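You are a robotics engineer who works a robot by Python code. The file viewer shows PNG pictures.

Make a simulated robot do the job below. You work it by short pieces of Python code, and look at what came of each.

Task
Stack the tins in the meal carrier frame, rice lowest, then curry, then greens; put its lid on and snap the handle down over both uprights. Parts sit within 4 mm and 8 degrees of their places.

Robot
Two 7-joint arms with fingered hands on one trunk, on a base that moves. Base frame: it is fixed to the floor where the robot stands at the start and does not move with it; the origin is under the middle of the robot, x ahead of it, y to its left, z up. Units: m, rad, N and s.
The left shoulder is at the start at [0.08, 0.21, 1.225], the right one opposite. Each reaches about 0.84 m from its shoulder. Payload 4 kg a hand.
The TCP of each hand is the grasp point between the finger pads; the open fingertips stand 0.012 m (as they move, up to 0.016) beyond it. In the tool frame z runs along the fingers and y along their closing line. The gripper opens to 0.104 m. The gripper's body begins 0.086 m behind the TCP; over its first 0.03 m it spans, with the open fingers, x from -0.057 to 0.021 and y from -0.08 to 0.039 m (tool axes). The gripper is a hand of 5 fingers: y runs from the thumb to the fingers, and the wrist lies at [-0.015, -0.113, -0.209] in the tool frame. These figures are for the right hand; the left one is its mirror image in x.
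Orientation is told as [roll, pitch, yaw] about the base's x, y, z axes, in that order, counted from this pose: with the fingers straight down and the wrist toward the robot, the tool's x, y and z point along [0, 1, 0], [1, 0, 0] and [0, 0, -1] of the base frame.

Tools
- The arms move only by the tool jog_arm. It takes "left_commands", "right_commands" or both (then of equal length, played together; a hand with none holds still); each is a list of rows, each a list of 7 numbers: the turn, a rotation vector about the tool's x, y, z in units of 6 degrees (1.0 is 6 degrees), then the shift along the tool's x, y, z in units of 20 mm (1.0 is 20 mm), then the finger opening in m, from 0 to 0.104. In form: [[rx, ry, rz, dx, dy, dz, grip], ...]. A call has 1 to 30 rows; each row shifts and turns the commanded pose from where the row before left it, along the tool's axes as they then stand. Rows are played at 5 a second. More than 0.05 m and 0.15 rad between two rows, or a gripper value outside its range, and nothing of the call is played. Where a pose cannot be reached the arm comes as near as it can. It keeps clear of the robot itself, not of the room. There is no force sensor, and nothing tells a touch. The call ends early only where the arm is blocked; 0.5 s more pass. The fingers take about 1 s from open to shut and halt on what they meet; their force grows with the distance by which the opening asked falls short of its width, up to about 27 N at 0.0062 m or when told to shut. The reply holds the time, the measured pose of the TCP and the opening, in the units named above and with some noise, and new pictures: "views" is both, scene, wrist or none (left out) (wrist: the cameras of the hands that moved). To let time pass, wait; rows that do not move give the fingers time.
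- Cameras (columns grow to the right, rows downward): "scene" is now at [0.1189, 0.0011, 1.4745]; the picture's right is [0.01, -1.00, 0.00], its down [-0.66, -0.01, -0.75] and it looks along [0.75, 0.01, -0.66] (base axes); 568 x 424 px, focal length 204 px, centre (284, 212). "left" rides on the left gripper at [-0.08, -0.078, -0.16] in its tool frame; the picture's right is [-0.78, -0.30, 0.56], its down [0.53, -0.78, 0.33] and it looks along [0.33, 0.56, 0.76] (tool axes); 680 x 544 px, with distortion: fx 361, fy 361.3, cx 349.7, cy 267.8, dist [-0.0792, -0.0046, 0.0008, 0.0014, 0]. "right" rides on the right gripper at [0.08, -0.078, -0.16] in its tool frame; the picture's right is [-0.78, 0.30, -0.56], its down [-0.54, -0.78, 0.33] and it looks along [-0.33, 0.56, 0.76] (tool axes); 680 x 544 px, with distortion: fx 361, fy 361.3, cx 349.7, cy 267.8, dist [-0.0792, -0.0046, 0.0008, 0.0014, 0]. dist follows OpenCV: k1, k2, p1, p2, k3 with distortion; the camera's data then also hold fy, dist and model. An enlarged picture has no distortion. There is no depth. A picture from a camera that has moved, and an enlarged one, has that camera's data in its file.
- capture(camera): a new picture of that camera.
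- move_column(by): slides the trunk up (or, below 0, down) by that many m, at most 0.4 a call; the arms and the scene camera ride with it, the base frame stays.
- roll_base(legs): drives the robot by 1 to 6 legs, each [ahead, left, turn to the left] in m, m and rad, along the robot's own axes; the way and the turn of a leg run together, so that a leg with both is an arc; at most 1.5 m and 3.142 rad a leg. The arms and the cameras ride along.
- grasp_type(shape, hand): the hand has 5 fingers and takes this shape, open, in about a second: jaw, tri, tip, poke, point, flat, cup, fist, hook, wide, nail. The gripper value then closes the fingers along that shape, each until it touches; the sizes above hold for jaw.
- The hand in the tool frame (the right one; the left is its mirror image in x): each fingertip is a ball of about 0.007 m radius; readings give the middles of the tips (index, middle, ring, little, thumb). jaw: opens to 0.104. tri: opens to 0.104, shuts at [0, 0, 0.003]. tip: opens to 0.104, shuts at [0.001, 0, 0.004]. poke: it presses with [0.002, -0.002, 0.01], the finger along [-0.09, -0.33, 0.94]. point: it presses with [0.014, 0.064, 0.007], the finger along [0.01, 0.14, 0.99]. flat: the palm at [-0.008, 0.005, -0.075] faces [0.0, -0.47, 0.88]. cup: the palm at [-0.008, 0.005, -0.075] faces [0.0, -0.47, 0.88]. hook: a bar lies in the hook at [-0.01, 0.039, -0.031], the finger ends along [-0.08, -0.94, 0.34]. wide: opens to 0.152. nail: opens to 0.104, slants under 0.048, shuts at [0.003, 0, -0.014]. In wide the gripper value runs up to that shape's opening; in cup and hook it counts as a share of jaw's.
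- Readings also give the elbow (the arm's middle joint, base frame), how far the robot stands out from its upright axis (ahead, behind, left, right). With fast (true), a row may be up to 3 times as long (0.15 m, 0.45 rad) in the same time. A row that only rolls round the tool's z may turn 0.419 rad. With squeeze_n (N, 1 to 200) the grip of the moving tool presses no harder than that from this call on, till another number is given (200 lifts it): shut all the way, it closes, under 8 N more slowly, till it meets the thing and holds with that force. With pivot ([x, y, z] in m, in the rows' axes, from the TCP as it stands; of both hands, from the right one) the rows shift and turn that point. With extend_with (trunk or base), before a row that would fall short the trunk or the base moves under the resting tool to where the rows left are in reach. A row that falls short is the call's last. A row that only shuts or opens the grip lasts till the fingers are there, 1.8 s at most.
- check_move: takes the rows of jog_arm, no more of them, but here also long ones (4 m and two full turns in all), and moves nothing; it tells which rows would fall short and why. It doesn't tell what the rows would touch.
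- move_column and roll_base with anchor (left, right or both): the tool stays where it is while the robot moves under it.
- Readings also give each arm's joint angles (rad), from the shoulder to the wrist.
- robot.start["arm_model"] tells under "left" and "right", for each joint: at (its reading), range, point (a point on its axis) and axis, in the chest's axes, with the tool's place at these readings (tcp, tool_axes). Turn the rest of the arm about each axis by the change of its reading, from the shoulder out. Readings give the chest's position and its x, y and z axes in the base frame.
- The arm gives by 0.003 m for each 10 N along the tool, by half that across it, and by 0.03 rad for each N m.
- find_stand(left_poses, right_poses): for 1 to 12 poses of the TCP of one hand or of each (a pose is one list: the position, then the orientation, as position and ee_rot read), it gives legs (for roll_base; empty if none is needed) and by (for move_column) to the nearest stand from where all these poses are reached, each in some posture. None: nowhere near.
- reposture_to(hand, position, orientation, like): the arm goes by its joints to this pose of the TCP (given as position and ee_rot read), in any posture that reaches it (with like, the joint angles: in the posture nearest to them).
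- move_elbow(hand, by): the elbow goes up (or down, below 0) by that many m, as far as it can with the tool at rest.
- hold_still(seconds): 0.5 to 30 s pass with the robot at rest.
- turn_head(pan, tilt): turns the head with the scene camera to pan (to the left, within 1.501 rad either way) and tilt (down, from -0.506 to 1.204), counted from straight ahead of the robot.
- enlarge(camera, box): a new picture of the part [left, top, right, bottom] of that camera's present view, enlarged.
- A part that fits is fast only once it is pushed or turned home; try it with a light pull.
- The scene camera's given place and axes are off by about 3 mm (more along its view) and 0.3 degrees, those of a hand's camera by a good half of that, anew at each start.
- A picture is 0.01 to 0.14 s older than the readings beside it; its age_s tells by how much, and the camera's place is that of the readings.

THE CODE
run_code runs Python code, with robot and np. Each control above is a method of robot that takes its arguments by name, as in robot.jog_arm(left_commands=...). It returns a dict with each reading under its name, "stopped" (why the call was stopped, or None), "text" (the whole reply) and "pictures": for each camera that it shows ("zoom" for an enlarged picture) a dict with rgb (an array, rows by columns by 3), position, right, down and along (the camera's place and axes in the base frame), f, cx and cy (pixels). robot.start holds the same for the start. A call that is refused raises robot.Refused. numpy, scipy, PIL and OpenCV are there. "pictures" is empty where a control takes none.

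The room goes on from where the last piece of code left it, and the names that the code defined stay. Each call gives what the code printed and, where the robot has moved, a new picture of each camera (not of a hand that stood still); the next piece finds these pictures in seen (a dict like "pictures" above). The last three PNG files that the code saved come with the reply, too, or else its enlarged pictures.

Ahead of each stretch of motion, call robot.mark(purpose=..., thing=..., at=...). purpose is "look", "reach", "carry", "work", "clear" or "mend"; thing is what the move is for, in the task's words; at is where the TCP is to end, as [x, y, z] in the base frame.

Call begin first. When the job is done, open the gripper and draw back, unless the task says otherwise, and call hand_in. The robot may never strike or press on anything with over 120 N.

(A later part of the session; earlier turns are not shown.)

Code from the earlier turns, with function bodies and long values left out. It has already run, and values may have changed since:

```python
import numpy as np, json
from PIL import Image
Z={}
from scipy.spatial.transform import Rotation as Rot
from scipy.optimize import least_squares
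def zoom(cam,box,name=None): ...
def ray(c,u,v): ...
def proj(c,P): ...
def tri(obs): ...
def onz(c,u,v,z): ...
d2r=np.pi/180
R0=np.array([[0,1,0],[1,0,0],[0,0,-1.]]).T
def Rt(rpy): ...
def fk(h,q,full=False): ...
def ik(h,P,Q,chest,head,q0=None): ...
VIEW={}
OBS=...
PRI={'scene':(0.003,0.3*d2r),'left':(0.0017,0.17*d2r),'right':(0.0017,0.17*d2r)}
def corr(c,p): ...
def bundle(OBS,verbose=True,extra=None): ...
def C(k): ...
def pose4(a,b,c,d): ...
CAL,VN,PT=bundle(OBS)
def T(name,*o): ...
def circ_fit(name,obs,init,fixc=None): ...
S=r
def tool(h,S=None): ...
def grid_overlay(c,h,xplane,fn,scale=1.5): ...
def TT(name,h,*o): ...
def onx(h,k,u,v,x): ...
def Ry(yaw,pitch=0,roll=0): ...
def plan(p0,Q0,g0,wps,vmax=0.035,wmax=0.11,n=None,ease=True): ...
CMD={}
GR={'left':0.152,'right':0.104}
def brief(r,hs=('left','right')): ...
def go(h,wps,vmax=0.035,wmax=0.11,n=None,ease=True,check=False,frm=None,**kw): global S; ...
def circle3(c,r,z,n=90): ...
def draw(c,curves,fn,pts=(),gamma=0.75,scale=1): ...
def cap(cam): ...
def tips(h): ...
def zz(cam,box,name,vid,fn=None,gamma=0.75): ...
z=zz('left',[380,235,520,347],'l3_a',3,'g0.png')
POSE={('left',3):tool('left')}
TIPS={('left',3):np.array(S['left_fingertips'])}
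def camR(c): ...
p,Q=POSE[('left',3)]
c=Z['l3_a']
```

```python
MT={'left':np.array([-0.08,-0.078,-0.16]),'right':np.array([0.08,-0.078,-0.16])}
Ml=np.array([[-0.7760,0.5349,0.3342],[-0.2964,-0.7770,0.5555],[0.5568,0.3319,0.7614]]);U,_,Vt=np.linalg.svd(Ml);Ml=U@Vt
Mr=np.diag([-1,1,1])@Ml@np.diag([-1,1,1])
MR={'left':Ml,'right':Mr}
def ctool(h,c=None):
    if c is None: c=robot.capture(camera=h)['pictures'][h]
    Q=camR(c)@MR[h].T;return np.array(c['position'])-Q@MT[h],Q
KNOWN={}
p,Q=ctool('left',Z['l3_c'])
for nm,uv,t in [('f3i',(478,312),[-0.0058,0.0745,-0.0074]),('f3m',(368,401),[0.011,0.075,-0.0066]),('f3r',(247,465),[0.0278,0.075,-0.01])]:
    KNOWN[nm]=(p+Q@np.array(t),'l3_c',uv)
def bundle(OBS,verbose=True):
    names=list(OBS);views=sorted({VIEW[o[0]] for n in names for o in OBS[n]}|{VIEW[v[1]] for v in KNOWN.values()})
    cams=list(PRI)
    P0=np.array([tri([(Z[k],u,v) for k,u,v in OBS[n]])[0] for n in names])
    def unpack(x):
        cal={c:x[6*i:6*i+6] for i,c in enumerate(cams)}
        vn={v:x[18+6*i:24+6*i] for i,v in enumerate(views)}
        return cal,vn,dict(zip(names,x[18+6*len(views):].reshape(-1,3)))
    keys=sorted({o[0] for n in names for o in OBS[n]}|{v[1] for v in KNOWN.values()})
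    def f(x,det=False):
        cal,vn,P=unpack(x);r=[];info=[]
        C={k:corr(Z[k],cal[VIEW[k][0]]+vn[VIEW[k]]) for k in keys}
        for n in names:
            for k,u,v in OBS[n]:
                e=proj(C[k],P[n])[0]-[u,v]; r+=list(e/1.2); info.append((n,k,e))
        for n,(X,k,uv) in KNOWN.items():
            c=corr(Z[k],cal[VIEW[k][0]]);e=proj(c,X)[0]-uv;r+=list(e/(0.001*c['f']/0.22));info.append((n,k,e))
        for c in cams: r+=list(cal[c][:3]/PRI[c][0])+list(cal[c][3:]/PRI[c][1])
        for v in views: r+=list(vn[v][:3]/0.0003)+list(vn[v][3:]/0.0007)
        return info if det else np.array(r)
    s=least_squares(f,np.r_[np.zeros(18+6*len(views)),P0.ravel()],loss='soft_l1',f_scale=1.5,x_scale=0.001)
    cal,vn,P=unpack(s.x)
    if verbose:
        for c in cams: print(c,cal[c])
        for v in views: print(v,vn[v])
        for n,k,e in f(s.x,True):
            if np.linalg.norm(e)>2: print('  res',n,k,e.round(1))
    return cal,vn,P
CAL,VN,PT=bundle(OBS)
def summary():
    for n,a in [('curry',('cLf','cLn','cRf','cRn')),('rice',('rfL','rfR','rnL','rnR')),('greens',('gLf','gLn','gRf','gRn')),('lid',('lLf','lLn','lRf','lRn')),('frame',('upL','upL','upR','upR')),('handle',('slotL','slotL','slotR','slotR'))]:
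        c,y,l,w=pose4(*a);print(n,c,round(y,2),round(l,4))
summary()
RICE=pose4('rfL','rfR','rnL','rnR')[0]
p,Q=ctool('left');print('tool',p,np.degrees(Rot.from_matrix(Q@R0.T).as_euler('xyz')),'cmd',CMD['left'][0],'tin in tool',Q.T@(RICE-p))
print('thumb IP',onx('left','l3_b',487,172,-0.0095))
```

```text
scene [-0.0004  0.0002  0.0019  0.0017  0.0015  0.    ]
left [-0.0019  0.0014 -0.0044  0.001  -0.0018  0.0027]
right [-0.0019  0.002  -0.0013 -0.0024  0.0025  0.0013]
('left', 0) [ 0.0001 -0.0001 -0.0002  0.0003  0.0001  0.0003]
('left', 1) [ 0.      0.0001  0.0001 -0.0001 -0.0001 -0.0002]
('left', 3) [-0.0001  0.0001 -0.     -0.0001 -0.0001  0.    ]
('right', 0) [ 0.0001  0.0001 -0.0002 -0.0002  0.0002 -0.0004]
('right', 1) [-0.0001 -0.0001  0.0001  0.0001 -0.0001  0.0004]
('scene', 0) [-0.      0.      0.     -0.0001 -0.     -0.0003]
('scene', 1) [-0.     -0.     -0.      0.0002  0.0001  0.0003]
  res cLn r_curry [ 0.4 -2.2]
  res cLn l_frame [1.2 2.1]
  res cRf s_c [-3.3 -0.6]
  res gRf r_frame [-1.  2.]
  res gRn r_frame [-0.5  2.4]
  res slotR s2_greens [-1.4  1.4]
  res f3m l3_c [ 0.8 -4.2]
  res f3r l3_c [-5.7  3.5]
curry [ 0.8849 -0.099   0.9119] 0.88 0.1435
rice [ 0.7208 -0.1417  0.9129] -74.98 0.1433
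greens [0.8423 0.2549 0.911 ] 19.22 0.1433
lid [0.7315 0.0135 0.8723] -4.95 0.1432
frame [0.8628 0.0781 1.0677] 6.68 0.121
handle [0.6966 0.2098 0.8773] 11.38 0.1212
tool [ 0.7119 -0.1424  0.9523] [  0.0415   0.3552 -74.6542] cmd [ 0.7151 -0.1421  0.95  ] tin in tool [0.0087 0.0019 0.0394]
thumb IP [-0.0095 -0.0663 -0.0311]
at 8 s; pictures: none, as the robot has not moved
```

```python
def TT(name,h,kc,*o):
    P,r=tri([(C(k),u,v) for k,u,v in o]);p,R=ctool(h,Z[kc]);print(name,R.T@(P-p),r);return R.T@(P-p)
TT('R thumb IP cap','right','t_r',('t_r',247,298),('t_sr',263,308))
TT('R thumb nail','right','t_r',('t_r',203,437),('t_sr',287,376))
TT('R thumb MCP','right','t_r',('t_r',465,225),('t_sr',297,217))
TT('L thumb IP cap','left','t_l',('t_l',397,248),('t_sl',218,341))
TT('L thumb nail','left','t_l',('t_l',438,477),('t_sl',184,385))
TT('L thumb MCP','left','t_l',('t_l',170,120),('t_sl',197,277))
def onx(h,k,u,v,x):
    p,R=ctool(h,Z[k]);o,d=ray(C(k),u,v);o=R.T@(o-p);d=R.T@d;return o+d*(x-o[0])/d[0]
for x in (-0.008,-0.009,-0.010,-0.011): print(onx('left','l3_b',487,172,x),onx('left','l3_b',542,280,x+0.0095))
print('idx DIP',onx('left','l3_c',453,218,-0.0145),'PIP',onx('left','l3_c',343,168,-0.0155))
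zz('scene',[295,225,385,315],'s3',3,'g0.png')
```

```text
R thumb IP cap [ 0.0117 -0.0558 -0.0206] [0.0006 0.0006]
R thumb nail [ 0.0007 -0.0688  0.0006] [0.0005 0.0005]
R thumb MCP [ 0.0071 -0.0468 -0.0529] [0.0008 0.0008]
L thumb IP cap [-0.0085 -0.065  -0.0258] [0.0002 0.0002]
L thumb nail [ 0.0011 -0.0894 -0.0167] [0.0004 0.0004]
L thumb MCP [ 0.0022 -0.0445 -0.0517] [0.0006 0.0006]
[-0.008  -0.0659 -0.0318] [ 0.0015 -0.0831 -0.0071]
[-0.009  -0.0662 -0.0337] [ 0.0005 -0.083  -0.0091]
[-0.01   -0.0664 -0.0355] [-0.0005 -0.083  -0.011 ]
[-0.011  -0.0666 -0.0374] [-0.0015 -0.083  -0.013 ]
idx DIP [-0.0145  0.0702 -0.0242] PIP [-0.0155  0.0619 -0.045 ]
at 8 s; pictures: g0.png
```

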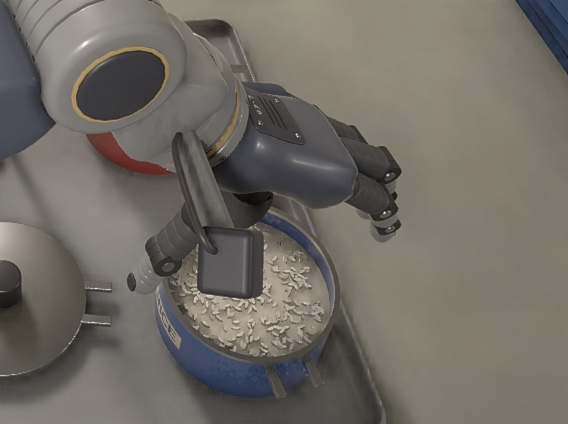

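```python
def goto(h,wps,**kw):
    "waypoints are actual poses: the present offset between command and hand is carried along"
    p,Q=ctool(h);CMD[h]=(p,Q)
    r=go(h,wps,**kw)
    if not kw.get('check'):
        p,Q=ctool(h);print('   cam-tool',p,np.degrees(Rot.from_matrix(Q@R0.T).as_euler('xyz')).round(2),'err',((p-CMD[h][0])*1000).round(1))
    return r
def grip(h,g,sq=None,extra=1):
    global S
    kw={} if sq is None else {'squeeze_n':sq}
    S=robot.jog_arm(**{h+'_commands':[[0,0,0,0,0,0,g]]*extra},views='none',**kw);GR[h]=g;brief(S,(h,))
Qr=Ry(-75.0)
gR=np.r_[RICE[:2],0.906]-Qr@[0.0085,0.002,0]
robot.mark(purpose='reach',thing='rice tin',at=[float(v) for v in gR])
goto('left',[(gR,Qr,0.132)],vmax=0.018)
grip('left',0.092,15)
p,Q=ctool('left');print(p,'tin in tool',Q.T@(RICE-p))
zz('left',[280,190,560,500],'l4',4,'g0.png')
zz('scene',[295,235,385,315],'s4',4,'g1.png')
```

```text
t 9.6 stopped None
left [0.7141, -0.141, 0.9051] rpy deg [ -0.06  -0.11 -75.17] gap 0.1311 q [0.096, 0.969, -1.262, 1.442, 1.004, -1.103, -0.134] elbow [0.6013, 0.2496, 1.0503]
   tips [[-0.0062, 0.0722, -0.0057], [0.0112, 0.0734, -0.0045], [0.0272, 0.0728, -0.0087], [0.0445, 0.0705, -0.0298], [0.0003, -0.0745, -0.0064]]
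   err mm [ 2.   1.  -0.9] deg [-0.13  0.03 -0.17]
   cam-tool [ 0.7125 -0.1419  0.9039] [ -0.15  -0.02 -75.25] err [ 0.5  0.  -2.1]
t 10.9 stopped None
left [0.7143, -0.1415, 0.9061] rpy deg [ -0.06  -0.11 -75.29] gap 0.1069 q [0.096, 0.97, -1.26, 1.443, 1.007, -1.107, -0.134] elbow [0.6029, 0.2508, 1.0514]
   tips [[-0.0063, 0.0611, 0.0019], [0.0111, 0.0614, 0.0024], [0.0273, 0.0573, -0.0005], [0.0432, 0.0544, -0.0179], [-0.0001, -0.0605, 0.002]]
[ 0.7114 -0.1414  0.9054] tin in tool [ 0.009   0.0027 -0.0075]
at 11 s; pictures: scene, left, g0.png, g1.png
```

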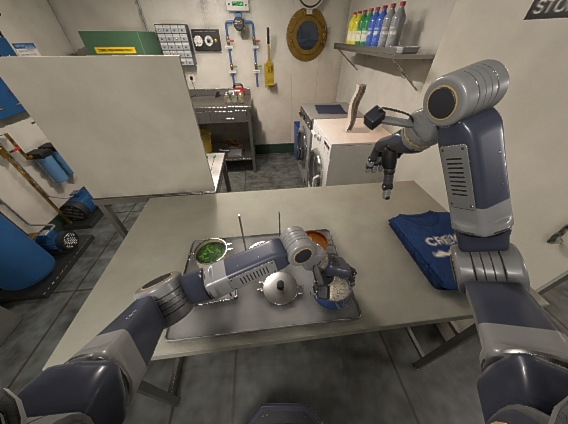

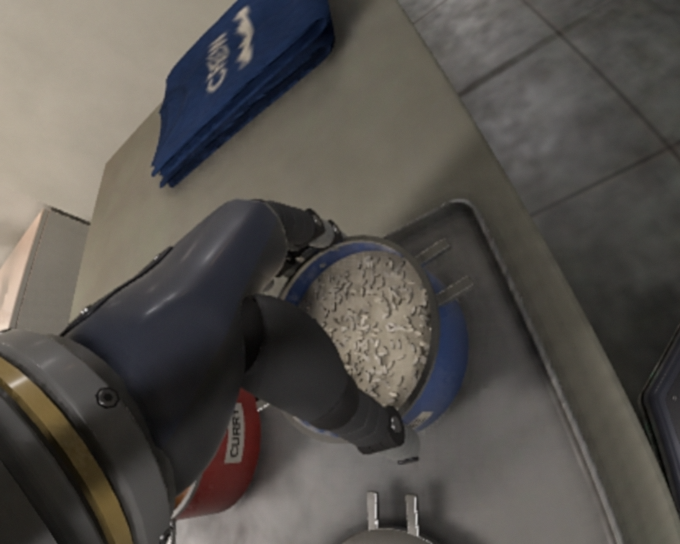

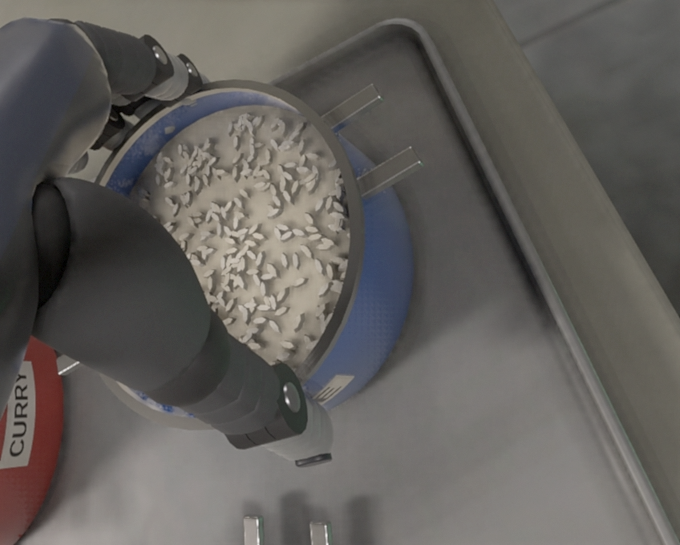

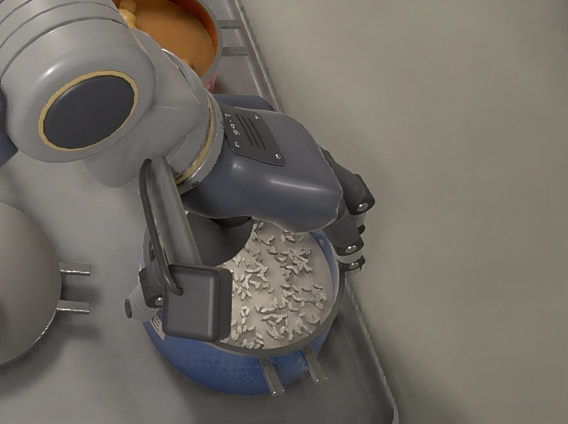

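```python
FR=pose4('upL','upL','upR','upR')[0];FY=6.8
robot.mark(purpose='carry',thing='rice tin',at=[0.862,0.070,0.91])
p0,Q0=CMD['left']
go('left',[(p0+[0,0,0.04],Q0,0.092)],vmax=0.016)
zz('left',[280,190,560,500],'l5',5,'g0.png')
zz('scene',[295,225,385,305],'s5',5,'g1.png')
print(ctool('left')[0])
```

```text
t 12.2 stopped None
left [0.7132, -0.1408, 0.9446] rpy deg [ -0.06  -0.11 -75.17] gap 0.1013 q [0.084, 1.035, -1.208, 1.485, 1.042, -1.189, -0.094] elbow [0.6148, 0.2487, 1.0656]
   tips [[-0.0056, 0.0599, 0.0023], [0.0111, 0.0614, 0.0024], [0.0282, 0.0575, 0.0], [0.0432, 0.0544, -0.0179], [-0.0001, -0.0605, 0.002]]
   err mm [ 1.1  1.2 -1.4] deg [-0.13  0.03 -0.17]
[ 0.7132 -0.1411  0.9453]
at 12 s; pictures: scene, left, g0.png, g1.png
```

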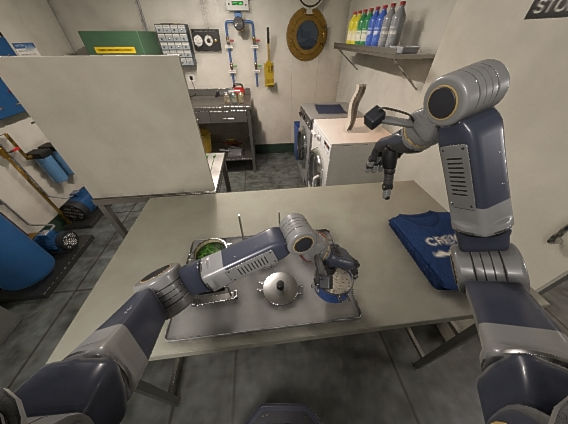

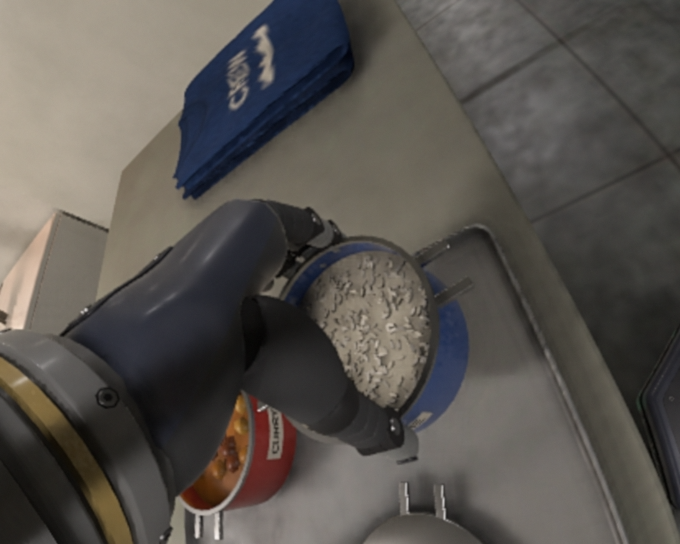

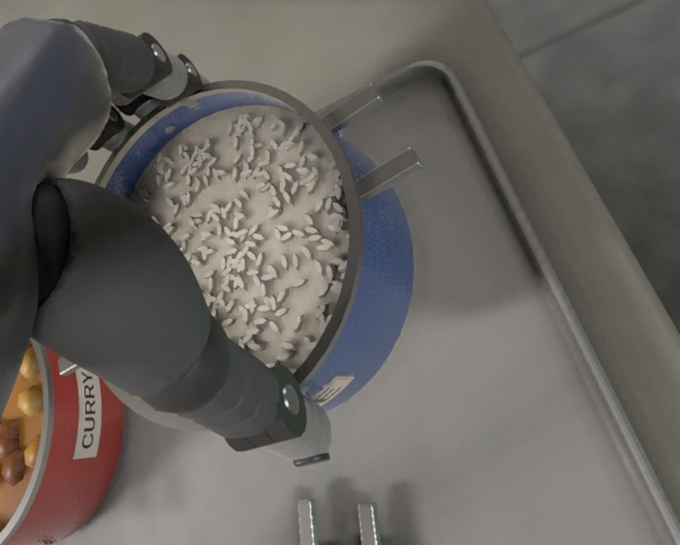

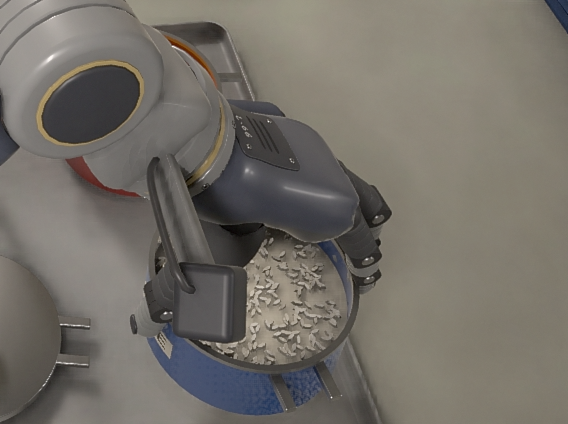

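```python
def tin_model(R=0.0555):
    return {'Rf':np.array([-0.0717,0.012,-0.0015]),'Rn':np.array([-0.0717,-0.012,-0.0015]),'Lf':np.array([0.0717,0.012,-0.0015]),'Ln':np.array([0.0717,-0.012,-0.0015])}
def fit_tin(h,k,lugs,rim=(),init=(0.009,0.001,-0.009),R=0.0555,tiltsig=1.0):
    """pose of tin (rim centre) in the tool frame; lugs: dict name->(u,v) (R = tool -x side)"""
    p,Q=ctool(h,Z[k]);c=C(k);M=tin_model();M={n:v*[1,1,-1] for n,v in M.items()}
    def f(x):
        Rm=Rot.from_rotvec(x[3:]).as_matrix();r=[]
        for n,uv in lugs.items(): r+=list(proj(c,p+Q@(x[:3]+Rm@M[n]))[0]-uv)
        for uv in rim:
            o,d=ray(c,*uv);o=Rm.T@(Q.T@(o-p)-x[:3]);d=Rm.T@Q.T@d;P=o-d*o[2]/d[2];r.append((np.hypot(P[0],P[1])-R)*c['f']/0.2)
        r+=[x[3]/(tiltsig*d2r),x[4]/(tiltsig*d2r),(x[2]-init[2])/0.001]
        return np.array(r)
    s=least_squares(f,np.r_[init,0,0,0],x_scale=0.001);print('tin in tool',s.x[:3],np.degrees(s.x[3:]).round(2),s.fun.round(1));return s.x
x4=fit_tin('left','l4',{'Rf':(377,89),'Rn':(415,154)},[(240,80),(310,110),(352,170),(364,240),(345,320),(130,138),(175,429)])
x5=fit_tin('left','l5',{'Rf':(377,90),'Rn':(415,156)},[(240,80),(310,110),(352,170),(364,240),(345,320),(130,138),(175,429)])
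Qf=Ry(FY)
top=np.r_[FR[:2],1.122]-Qf@np.r_[x5[:2],0]
print(top)
wps=[([0.727,-0.085,1.065],Ry(-55),0.092),([0.785,0.025,1.125],Ry(-14),0.092),(top,Qf,0.092)]
ps=goto('left',wps,vmax=0.028,wmax=0.1,check=True)
for p,Q in ps: print(p)
```

```text
tin in tool [ 0.0076  0.0009 -0.0087] [ 0.6  -1.19  0.49] [-1.   0.2 -0.2  0.5  1.3 -2.5 -0.7  0.8 -0.5 -0.6 -0.2  0.6 -1.2  0.3]
tin in tool [ 0.0077  0.0009 -0.0086] [ 0.42 -1.34  0.84] [-0.6  0.3 -0.   0.1  1.4 -2.2 -0.4  0.9 -0.5 -0.6 -0.1  0.4 -1.3  0.4]
[0.8629 0.0704 1.122 ]
18 rows every row is in reach
left fingertips at the last pose, as now bent (base frame): [[0.924, 0.072, 1.119], [0.923, 0.089, 1.118], [0.918, 0.105, 1.121], [0.912, 0.12, 1.139], [0.804, 0.063, 1.12]]
[ 0.7136 -0.1376  0.956 ]
[ 0.7147 -0.1298  0.9784]
[ 0.7171 -0.119   1.0066]
[ 0.7201 -0.1076  1.0315]
[ 0.7237 -0.0956  1.052 ]
[ 0.7276 -0.0831  1.0669]
[ 0.7322 -0.0695  1.0791]
[ 0.7378 -0.0548  1.0907]
[ 0.7443 -0.0394  1.1012]
[ 0.7519 -0.0238  1.1102]
[ 0.7606 -0.0083  1.1175]
[0.7704 0.0067 1.1225]
[0.7813 0.0208 1.1248]
[0.7947 0.0338 1.125 ]
[0.8134 0.0462 1.1247]
[0.8359 0.058  1.1239]
[0.8542 0.0665 1.1228]
[0.8629 0.0704 1.122 ]
at 12 s; pictures: scene
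```

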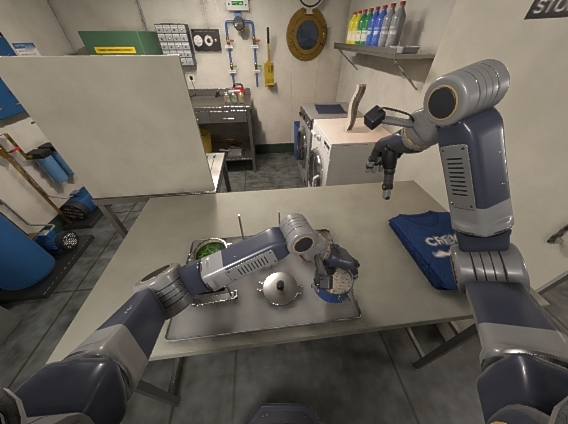

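```python
robot.mark(purpose='carry',thing='rice tin',at=[0.8629,0.0704,0.912])
goto('left',wps,vmax=0.028,wmax=0.1)
zz('left',[380,210,540,400],'l6',6,'g0.png')
zz('scene',[215,160,310,240],'s6',6,'g1.png')
```

```text
t 16.2 stopped None
left [0.8633, 0.0698, 1.1211] rpy deg [ 0.   -0.11  6.53] gap 0.1001 q [0.283, 1.433, -1.009, 1.466, 0.728, -1.785, 0.962] elbow [0.6404, 0.3052, 1.1739]
   tips [[-0.0056, 0.0599, 0.0023], [0.0113, 0.0599, 0.004], [0.0263, 0.0567, 0.0003], [0.0432, 0.0544, -0.0179], [-0.0001, -0.0605, 0.002]]
   err mm [ 0.4 -0.6 -0.9] deg [ 0.01 -0.11 -0.27]
   cam-tool [0.8637 0.0706 1.1214] [ 0.01 -0.25  6.51] err [ 0.8  0.3 -0.6]
at 16 s; pictures: scene, left, g0.png, g1.png
```

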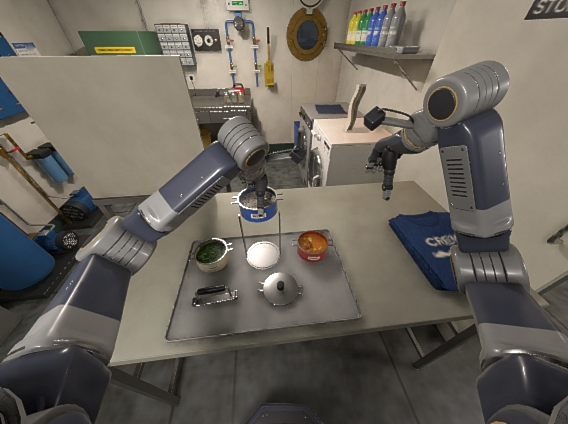

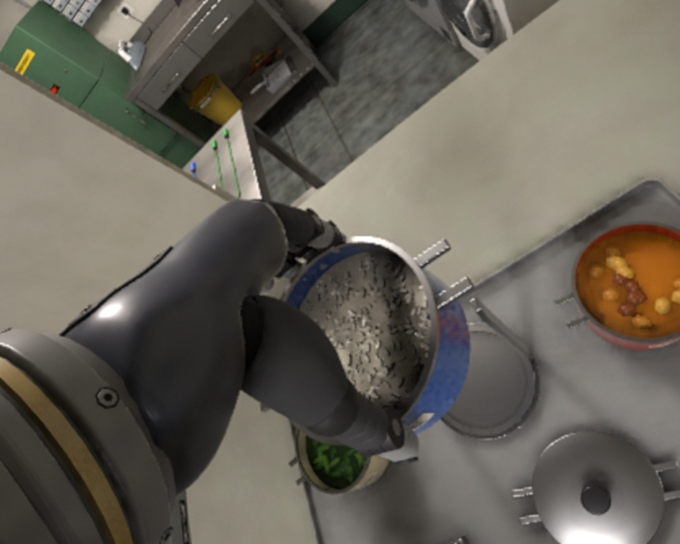

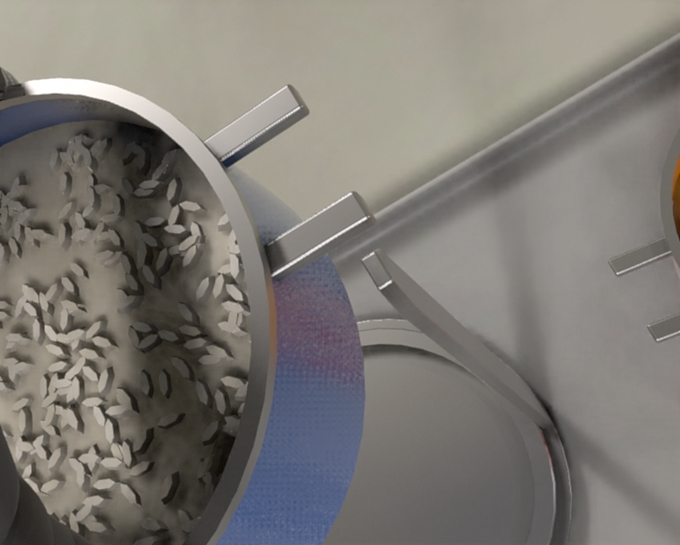

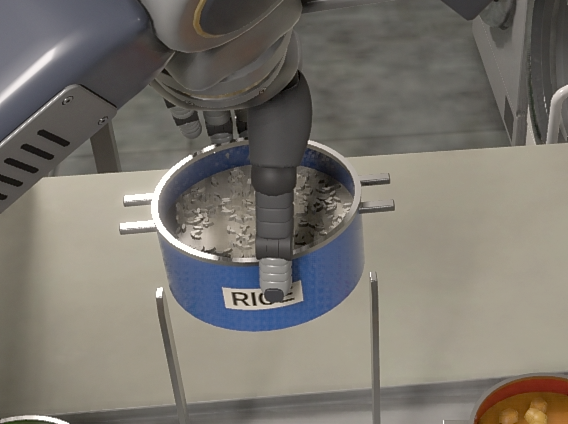

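```python
OBS['upL'].append(('s6',160,290));OBS['upR']+= [('s6',373,275),('l6',376,270)]
OBS['cLf'].append(('l6',612,267));OBS['cLn'].append(('l6',650,333))
import inspect
def bundle(OBS,verbose=True):
    names=list(OBS);views=sorted({VIEW[o[0]] for n in names for o in OBS[n]}|{VIEW[v[1]] for v in KNOWN.values()})
    cams=list(PRI)
    P0=np.array([tri([(Z[k],u,v) for k,u,v in OBS[n]])[0] for n in names])
    def unpack(x):
        cal={c:x[6*i:6*i+6] for i,c in enumerate(cams)}
        vn={v:x[18+6*i:24+6*i] for i,v in enumerate(views)}
        return cal,vn,dict(zip(names,x[18+6*len(views):].reshape(-1,3)))
    keys=sorted({o[0] for n in names for o in OBS[n]}|{v[1] for v in KNOWN.values()})
    def f(x,det=False):
        cal,vn,P=unpack(x);r=[];info=[]
        C={k:corr(Z[k],cal[VIEW[k][0]]+vn[VIEW[k]]) for k in keys}
        for n in names:
            for k,u,v in OBS[n]:
                e=proj(C[k],P[n])[0]-[u,v]; r+=list(e/1.2); info.append((n,k,e))
        for n,(X,k,uv) in KNOWN.items():
            c=corr(Z[k],cal[VIEW[k][0]]);e=proj(c,X)[0]-uv;r+=list(e/(0.001*c['f']/0.22));info.append((n,k,e))
        for c in cams: r+=list(cal[c][:3]/PRI[c][0])+list(cal[c][3:]/PRI[c][1])
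        for v in views: r+=list(vn[v][:3]/0.0007)+list(vn[v][3:]/0.001)
        return info if det else np.array(r)
    s=least_squares(f,np.r_[np.zeros(18+6*len(views)),P0.ravel()],loss='soft_l1',f_scale=1.5,x_scale=0.001)
    cal,vn,P=unpack(s.x)
    if verbose:
        for c in cams: print(c,cal[c])
        for v in views: print(v,vn[v])
        for n,k,e in f(s.x,True):
            if np.linalg.norm(e)>2.5: print('  res',n,k,e.round(1))
    return cal,vn,P
CAL,VN,PT=bundle(OBS);summary()
LUG={'Rf':np.array([0.012,-0.0717,0]),'Rn':np.array([-0.012,-0.0717,0]),'Lf':np.array([0.012,0.0717,0]),'Ln':np.array([-0.012,0.0717,0])}
def fit_obj(obs,init,model=LUG,tiltsig=2.0,rims=(),R=0.0555,dz=0.0015):
    def f(x):
        Rm=Rot.from_euler('xyz',x[3:]).as_matrix();r=[]
        for n,k,u,v in obs: r+=list(proj(C(k),x[:3]+Rm@model[n])[0]-[u,v])
        for k,u,v in rims:
            c=C(k);o,d=ray(c,u,v);o=Rm.T@(o-x[:3]);d=Rm.T@d;t=(dz-o[2])/d[2];P=o+d*t;r.append((np.hypot(P[0],P[1])-R)*c['f']/t*0.7)
        return np.r_[r,x[3:5]/(tiltsig*d2r)]
    s=least_squares(f,np.r_[init[:3],0,0,init[3]*d2r],x_scale=0.001)
    print('obj',s.x[:3],np.degrees(s.x[3:]).round(2),'res',s.fun.round(1));return s.x
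x=fit_obj([('Lf','s6',123,199),('Ln','s6',119,227),('Rf','s6',389,177),('Rn','s6',394,204),('Rf','l6',295,95),('Rn','l6',362,203)],[0.863,0.078,1.13,7],
  rims=[('l6',65,78),('l6',160,108),('l6',245,212),('l6',276,340),('l6',258,470)])
FR,FY=pose4('upL','upL','upR','upR')[:2]
Rf=Rot.from_euler('z',FY*d2r).as_matrix()
print('offset in frame axes mm',(Rf.T@(x[:3]-FR)*1000).round(1),'yaw',np.degrees(x[5])-FY)
```

```text
scene [-0.0002  0.0005  0.002   0.0018  0.0009 -0.0011]
left [-0.0022  0.0011 -0.0039 -0.0001 -0.0012  0.0016]
right [-0.0013  0.0013 -0.0007 -0.0022  0.0015  0.0002]
('left', 0) [ 0.0001 -0.0002 -0.0005  0.0002 -0.0002  0.0006]
('left', 1) [-0.0001  0.0002  0.0004 -0.0003 -0.0002 -0.0002]
('left', 3) [-0.0004  0.0004  0.0001 -0.0001 -0.0001  0.    ]
('left', 6) [ 0.0002 -0.0001 -0.0003  0.0001  0.0004 -0.0002]
('right', 0) [ 0.0002  0.0003 -0.0006 -0.0003  0.0005 -0.0005]
('right', 1) [-0.0004 -0.0001  0.0004  0.0001 -0.0003  0.0006]
('scene', 0) [ 0.0001  0.      0.0001 -0.      0.0001 -0.0004]
('scene', 1) [-0.0001 -0.0002  0.      0.0003  0.      0.0005]
('scene', 6) [-0.      0.0002 -0.0001 -0.0002 -0.     -0.0001]
  res cRf s_c [-3.3 -0.6]
  res gRn r_frame [-0.5  2.5]
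  res f3m l3_c [ 1.2 -4.6]
  res f3r l3_c [-5.7  3. ]
curry [ 0.8858 -0.0989  0.9114] 0.91 0.1437
rice [ 0.7216 -0.1418  0.9123] -74.9 0.1435
greens [0.8426 0.2552 0.9105] 19.29 0.1433
lid [0.732  0.0136 0.8718] -4.85 0.1433
frame [0.8636 0.0784 1.0672] 6.83 0.1212
handle [0.6969 0.2099 0.8768] 11.45 0.1213
obj [0.8647 0.0792 1.1247] [-1.64 -2.34  6.55] res [ 1.1 -1.2  1.5 -0.2 -0.1 -1.4 -0.7 -0.5 -1.4  0.1 -1.5  1.5  2.  -0.5 -3.8 -1.8  1.1 -0.8 -1.2]
offset in frame axes mm [ 1.2  0.6 57.5] yaw -0.27321901008174443
at 16 s; pictures: none, as the robot has not moved
```

```python
def tin_curves(x,R=0.0555,dz=0.0015,H=0.052,Rb=0.0545):
    Rm=Rot.from_euler('xyz',x[3:]).as_matrix();cs=[circle3([0,0],R,dz),circle3([0,0],0.052,dz),circle3([0,0],Rb,dz-H)]
    for sx in (1,-1):
        for sy in (1,-1):
            cs.append(np.array([[sx*0.009,sy*0.055,0],[sx*0.009,sy*0.0717,0],[sx*0.015,sy*0.0717,0],[sx*0.015,sy*0.054,0]]))
    return [x[:3]+c@Rm.T for c in cs]
x2=fit_obj([('Lf','s6',123,199),('Ln','s6',119,227),('Rf','s6',389,177),('Rn','s6',394,204),('Rf','l6',295,95),('Rn','l6',362,203)],[0.863,0.078,1.13,7])
draw(C('l6'),tin_curves(x2),'g0.png',[PT['upR']],scale=1.5)
draw(C('s6'),tin_curves(x2),'g1.png',[PT['upR'],PT['upL']],scale=2)
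xr=np.r_[pose4('rfL','rfR','rnL','rnR')[0],0,0,-74.9*d2r]
draw(C('l3_a'),tin_curves(xr),'g2.png',scale=1.3)
```

```text
obj [0.8638 0.079  1.1249] [-0.86 -0.94  7.45] res [ 0.4 -0.3  1.3 -0.1 -0.3 -0.2 -0.1 -0.2 -0.4  1.   0.1 -0.4 -0.4 -0.5]
at 16 s; pictures: g0.png, g1.png, g2.png
```

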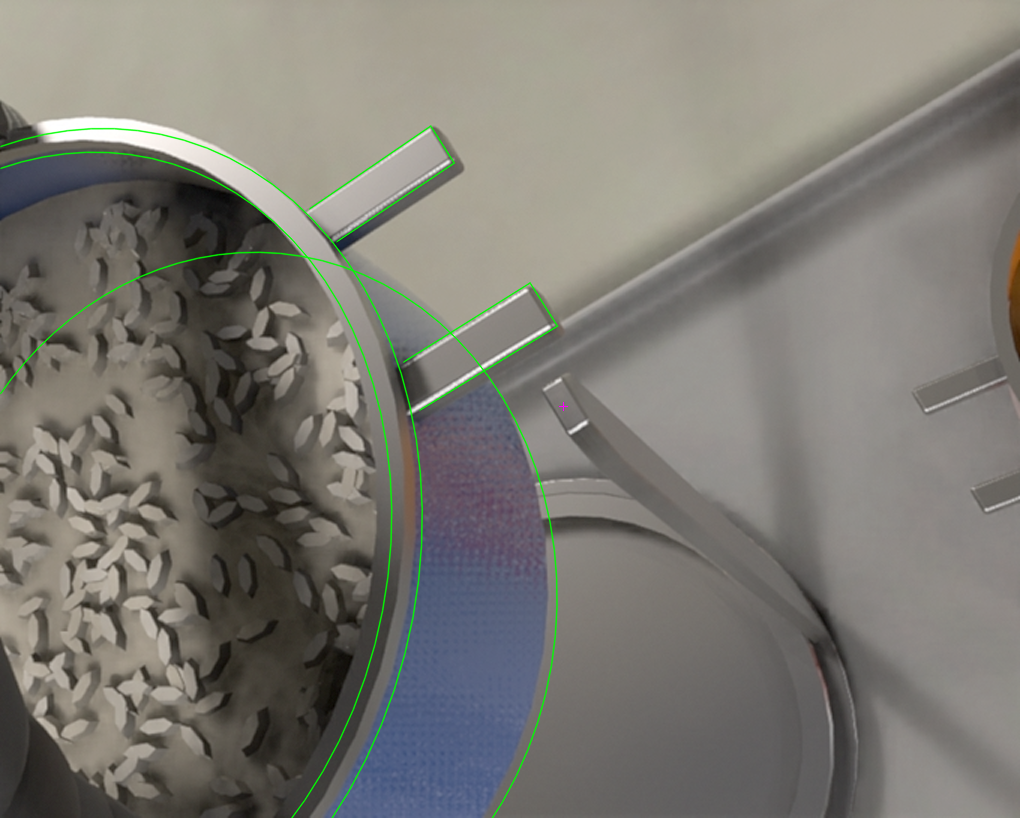

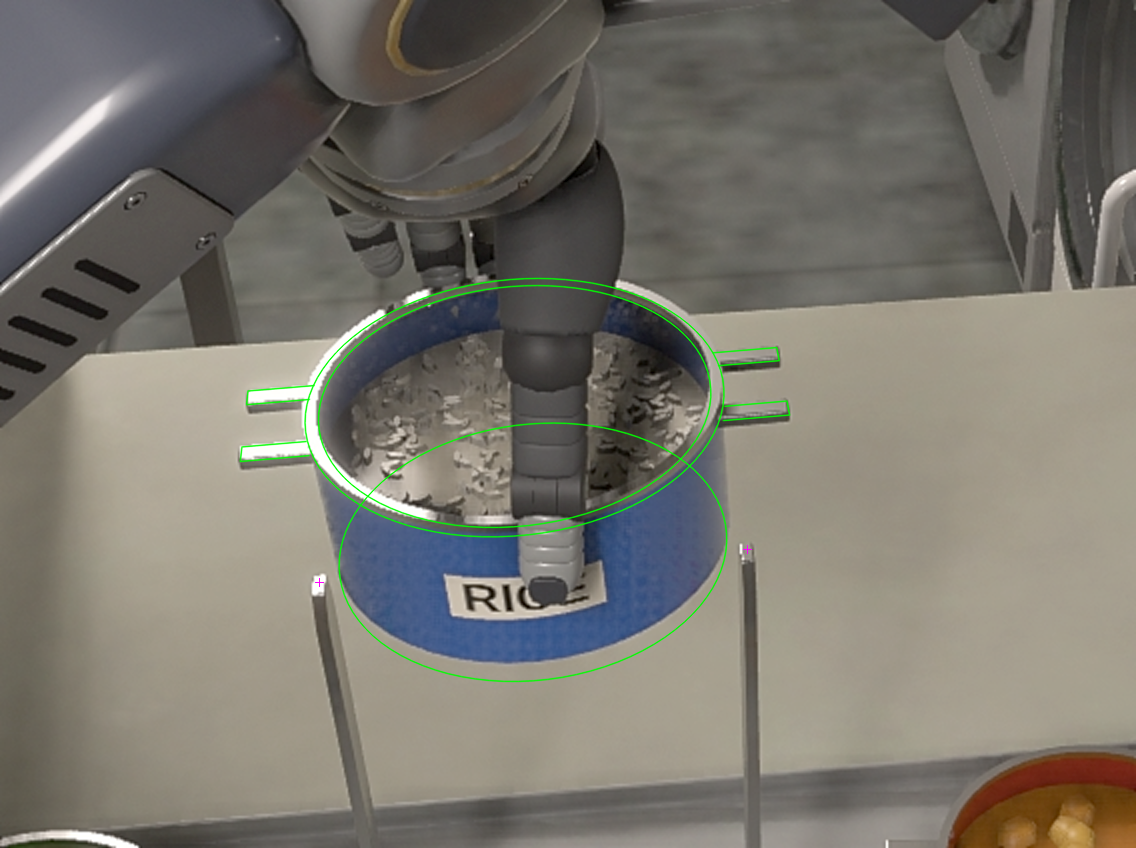

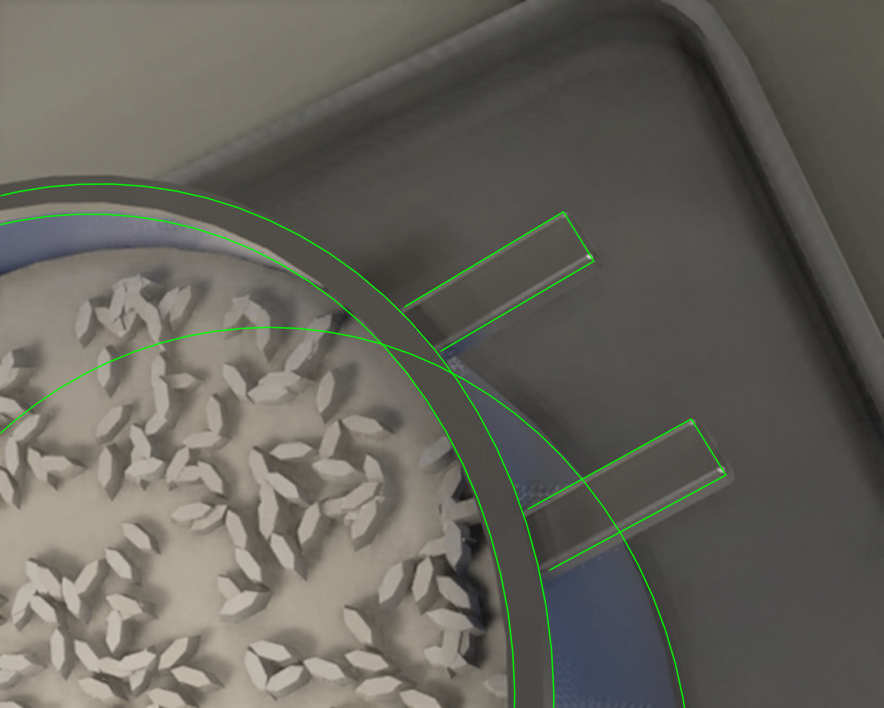

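```python
circ_fit('frame base outer',[('l2_frame',[(133,290),(200,432),(460,527),(440,60),(300,90)]),('r_frame',[(151,355),(230,463),(365,506)]),('r2_frame',[(295,350),(260,258)]),('l_frame',[(479,370),(440,455),(320,516)])],[0.865,0.077,0.87,0.06])
def rel(h,d,dyaw=0,g=None,dpitch=0,droll=0,**kw):
    p0,Q0=CMD[h]
    return go(h,[(p0+np.array(d),Rot.from_euler('xyz',[droll*d2r,dpitch*d2r,dyaw*d2r]).as_matrix()@Q0,GR[h] if g is None else g)],**kw)
rel('left',[0,-0.0005,-0.05],dyaw=-0.4,vmax=0.014)
zz('left',[380,210,540,400],'l7',7,'g0.png')
zz('scene',[215,170,310,250],'s7',7,'g1.png')
```

```text
frame base outer [0.8648 0.0783 0.8666 0.0628] rms 0.0003
t 17.9 stopped None
left [0.8634, 0.0706, 1.0719] rpy deg [ 0.   -0.23  6.53] gap 0.1001 q [0.318, 1.33, -1.084, 1.51, 0.667, -1.71, 0.993] elbow [0.6307, 0.316, 1.144]
   tips [[-0.0056, 0.0599, 0.0023], [0.0113, 0.0599, 0.004], [0.0263, 0.0567, 0.0003], [0.0432, 0.0544, -0.0179], [-0.0001, -0.0605, 0.002]]
   err mm [ 0.5  0.7 -0.1] deg [ 0.03 -0.23  0.13]
at 18 s; pictures: scene, left, g0.png, g1.png
```

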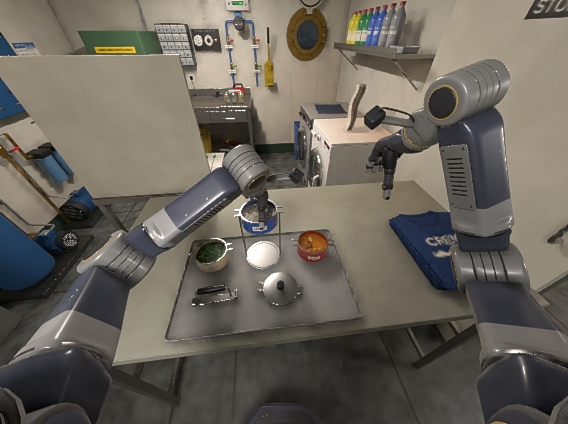

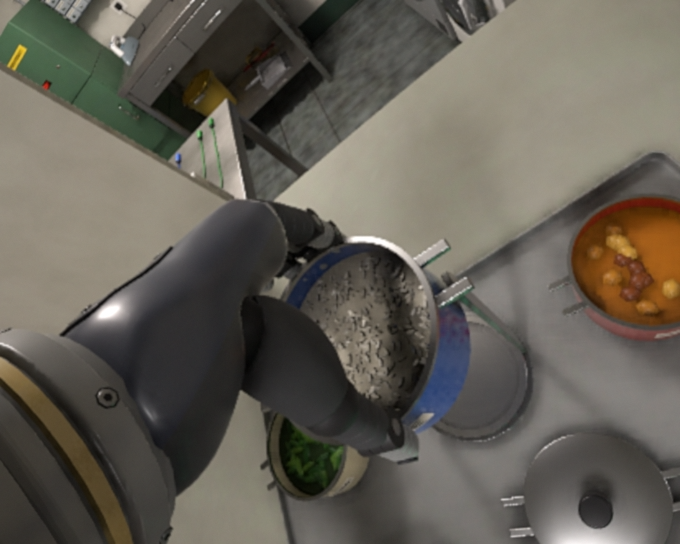

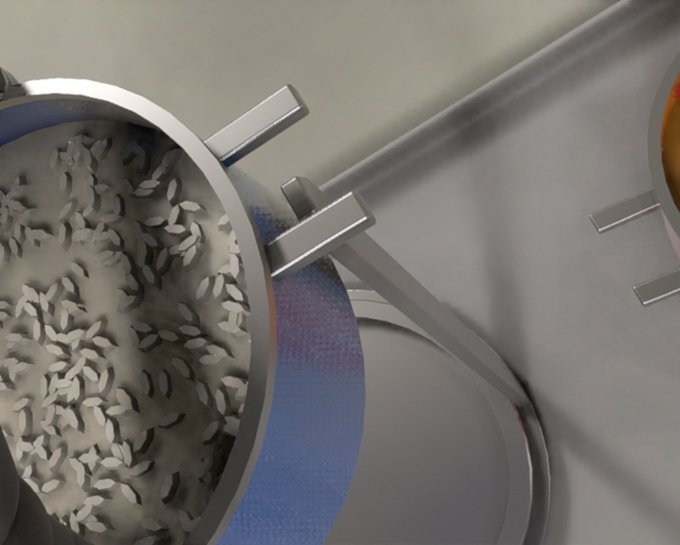

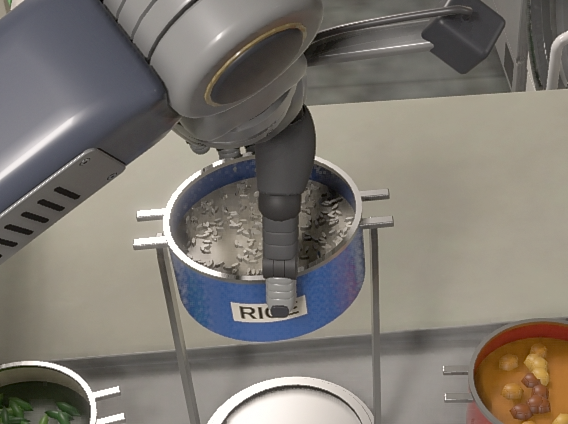

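```python
def register(k,obs,others=()):
    v=VIEW[k]
    def f(x):
        r=[]
        for o in obs:
            n,u,w=o[:3];kk=o[3] if len(o)>3 else k
            r+=list((proj(corr(Z[kk],CAL[v[0]]+x),PT[n])[0]-[u,w])/1.0)
        return np.r_[r,x[:3]/0.0007,x[3:]/0.001]
    s=least_squares(f,np.zeros(6),x_scale=0.001);VN[v]=s.x;print('reg',k,s.x,s.fun[:-6].round(1))
register('l7',[('upR',296,198),('cLf',593,224),('cLn',637,297)])
register('s7',[('cLf',443,371),('cLn',444,396),('gRf',119,390),('gRn',123,417)])
def offs(x):
    FR,FY=pose4('upL','upL','upR','upR')[:2];Rf=Rot.from_euler('z',FY*d2r).as_matrix()
    print('offset in frame axes mm',(Rf.T@(x[:3]-FR)*1000).round(1),'world',((x[:3]-FR)*1000).round(1),'yaw',round(np.degrees(x[5])-FY,2))
x=fit_obj([('Lf','s7',137,214),('Ln','s7',133,242),('Rf','s7',388,192),('Rn','s7',393,220),('Rf','l7',295,95),('Rn','l7',362,203)],[0.863,0.078,1.08,7]);offs(x)
```

```text
reg l7 [ 0.0015  0.0001 -0.0004  0.0007  0.0008 -0.0009] [ 0.2  1.4  0.3 -0.9  0.2 -1.3]
reg s7 [ 0.0002 -0.0003  0.0002  0.0005  0.0003  0.    ] [-0.4 -1.3 -0.1  1.1 -0.2 -0.1  0.8 -0.2]
obj [0.8636 0.079  1.0767] [-1.18 -0.37  6.8 ] res [-0.6 -0.2  0.3  0.2  0.4  0.4 -0.1 -0.3  0.1 -0.  -0.1 -0.  -0.6 -0.2]
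offset in frame axes mm [0.1 0.6 9.5] world [0.1 0.6 9.5] yaw -0.03
at 18 s; pictures: none, as the robot has not moved
```

```python
rel('left',[0.0005,-0.0006,-0.154],vmax=0.017)
zz('left',[380,210,540,400],'l8',8,'g0.png')
zz('scene',[215,200,310,280],'s8',8,'g1.png')
```

```text
t 20.8 stopped None
left [0.8681, 0.0702, 0.9216] rpy deg [-0.11 -1.2   6.53] gap 0.0939 q [0.384, 1.045, -1.314, 1.466, 0.426, -1.41, 1.08] elbow [0.5949, 0.3235, 1.0691]
   tips [[-0.0057, 0.0522, 0.005], [0.0113, 0.0539, 0.0036], [0.0272, 0.0505, 0.002], [0.0434, 0.051, -0.0159], [-0.0001, -0.0312, 0.0057]]
   err mm [4.7 0.9 3.6] deg [ 0.02 -1.21  0.13]
at 21 s; pictures: scene, left, g0.png, g1.png
```

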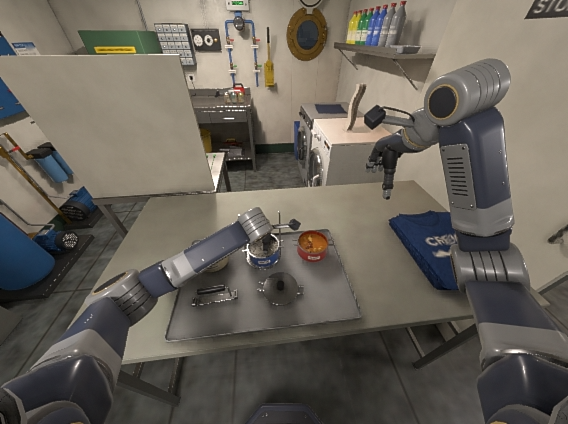

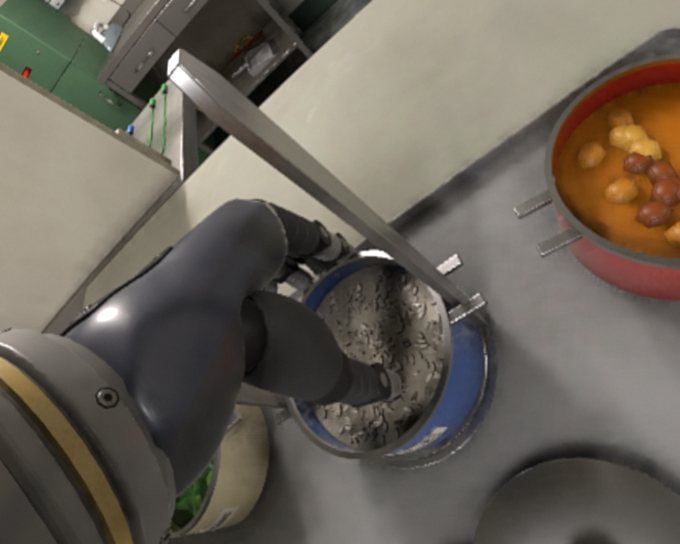

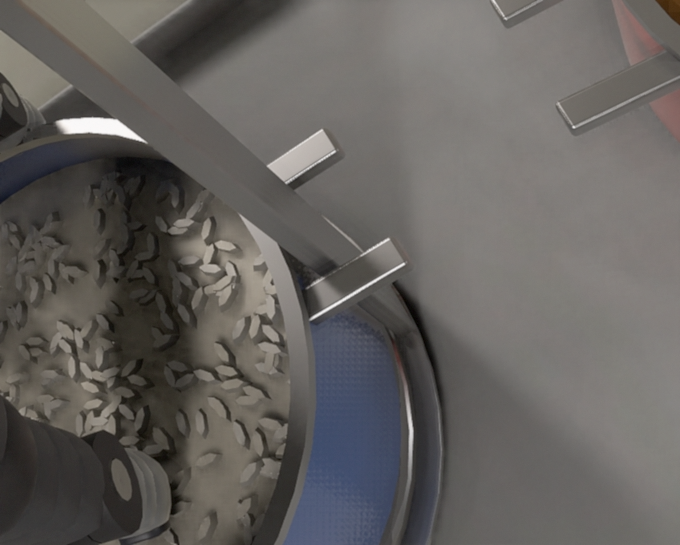

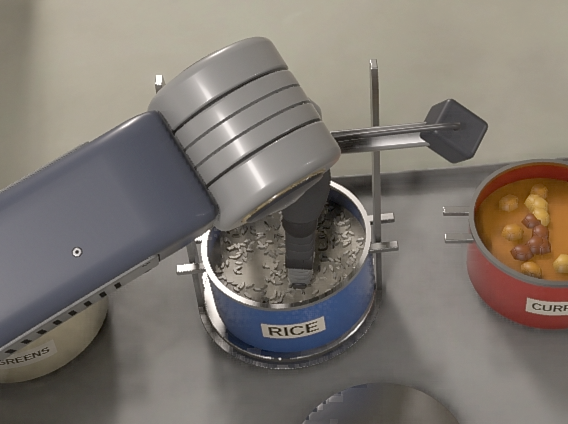

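```python
print(proj(C('s8'),[PT['upL'],PT['upR']]))
register('l8',[('cLf',499,10),('cLn',564,115)])
register('s8',[('cLf',443,211),('cLn',445,237)])
x=fit_obj([('Ln','s8',177,267),('Rf','s8',393,216),('Rn','s8',397,244),('Rf','l8',330,140),('Rn','l8',398,251)],[0.863,0.078,0.92,7],tiltsig=5);offs(x)
print(np.array(tips('left')))
print(S['text'])
zz('left',[270,200,520,480],'l8b',8)
draw(C('l8b'),tin_curves(x,dz=0.004,H=0.05)+[circle3([0.8645,0.0783],0.0628,0.8666)],'g0.png',tips('left'),scale=1.5)
zz('left',[130,20,260,140],'l8c',8)
draw(C('l8c'),[],'g1.png',[PT['upR']])
zz('right',[0,150,120,300],'r8',8)
draw(C('r8'),tin_curves(x,dz=0.004,H=0.05),'g2.png',[PT['upR']]+tips('left'),scale=1.4)
```

```text
[[158.7902  76.3327]
 [373.2877  60.0737]]
reg l8 [-0.0001 -0.0016 -0.0005  0.0006  0.     -0.0003] [-0.8 -1.1  0.7  0.5]
reg s8 [ 0.     -0.0004  0.      0.0006  0.     -0.    ] [ 0.3 -1.  -0.3  0.4]
obj [0.8626 0.0773 0.918 ] [-2.29 -0.75  6.42] res [-1.3  0.3 -0.1 -0.2 -0.4  0.   0.4 -0.3 -0.   0.  -0.5 -0.1]
offset in frame axes mm [  -1.1   -1.  -149.2] world [  -0.9   -1.2 -149.2] yaw -0.4
[[0.9207 0.0705 0.9177]
 [0.9204 0.0876 0.9191]
 [0.9152 0.103  0.9206]
 [0.9135 0.1191 0.9385]
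 [0.8372 0.0666 0.9152]]
clock: 20.8
left_position: [0.8681, 0.0702, 0.9216]
left_ee_rot: [-0.002, -0.021, 0.114]
left_finger_gap: 0.0939
left_shape: wide
left_fingertips: [[-0.0057, 0.0522, 0.005], [0.0113, 0.0539, 0.0036], [0.0272, 0.0505, 0.002], [0.0434, 0.051, -0.0159], [-0.0001, -0.0312, 0.0057]]
left_joint angles: [0.384, 1.045, -1.314, 1.466, 0.426, -1.41, 1.08]
left_elbow: [0.5949, 0.3235, 1.0691]
right_position: [0.8323, -0.2263, 1.2008]
right_ee_rot: [0.002, 0.002, -0.003]
right_finger_gap: 0.1037
right_shape: jaw
right_fingertips: [[0.0063, 0.0579, 0.0033], [-0.0107, 0.059, 0.0038], [-0.0282, 0.0591, 0.0005], [-0.0423, 0.0569, -0.0181], [0.0001, -0.0589, 0.002]]
right_joint angles: [0.499, 1.396, -0.536, 1.546, 0.731, -2.018, 0.417]
right_elbow: [0.6097, -0.3599, 1.1542]
left joints allow a turn about the tool's z of: [2.269, -1.92]
trunk travel left (down, up): [-0.6, 0.24]
robot x, y, heading: [0.2779, 0.0008, -0.003]
stands out: [0.661, 0.27, 0.397, 0.432]
chest position: [0.2859, -0.0004, 1.2239]
chest axes: [[1.0, -0.0016, -0.0036], [0.0016, 1.0, 0.0003], [0.0036, -0.0003, 1.0]]
head pan, tilt: [0.01, 0.714]
at 21 s; pictures: g0.png, g1.png, g2.png
```

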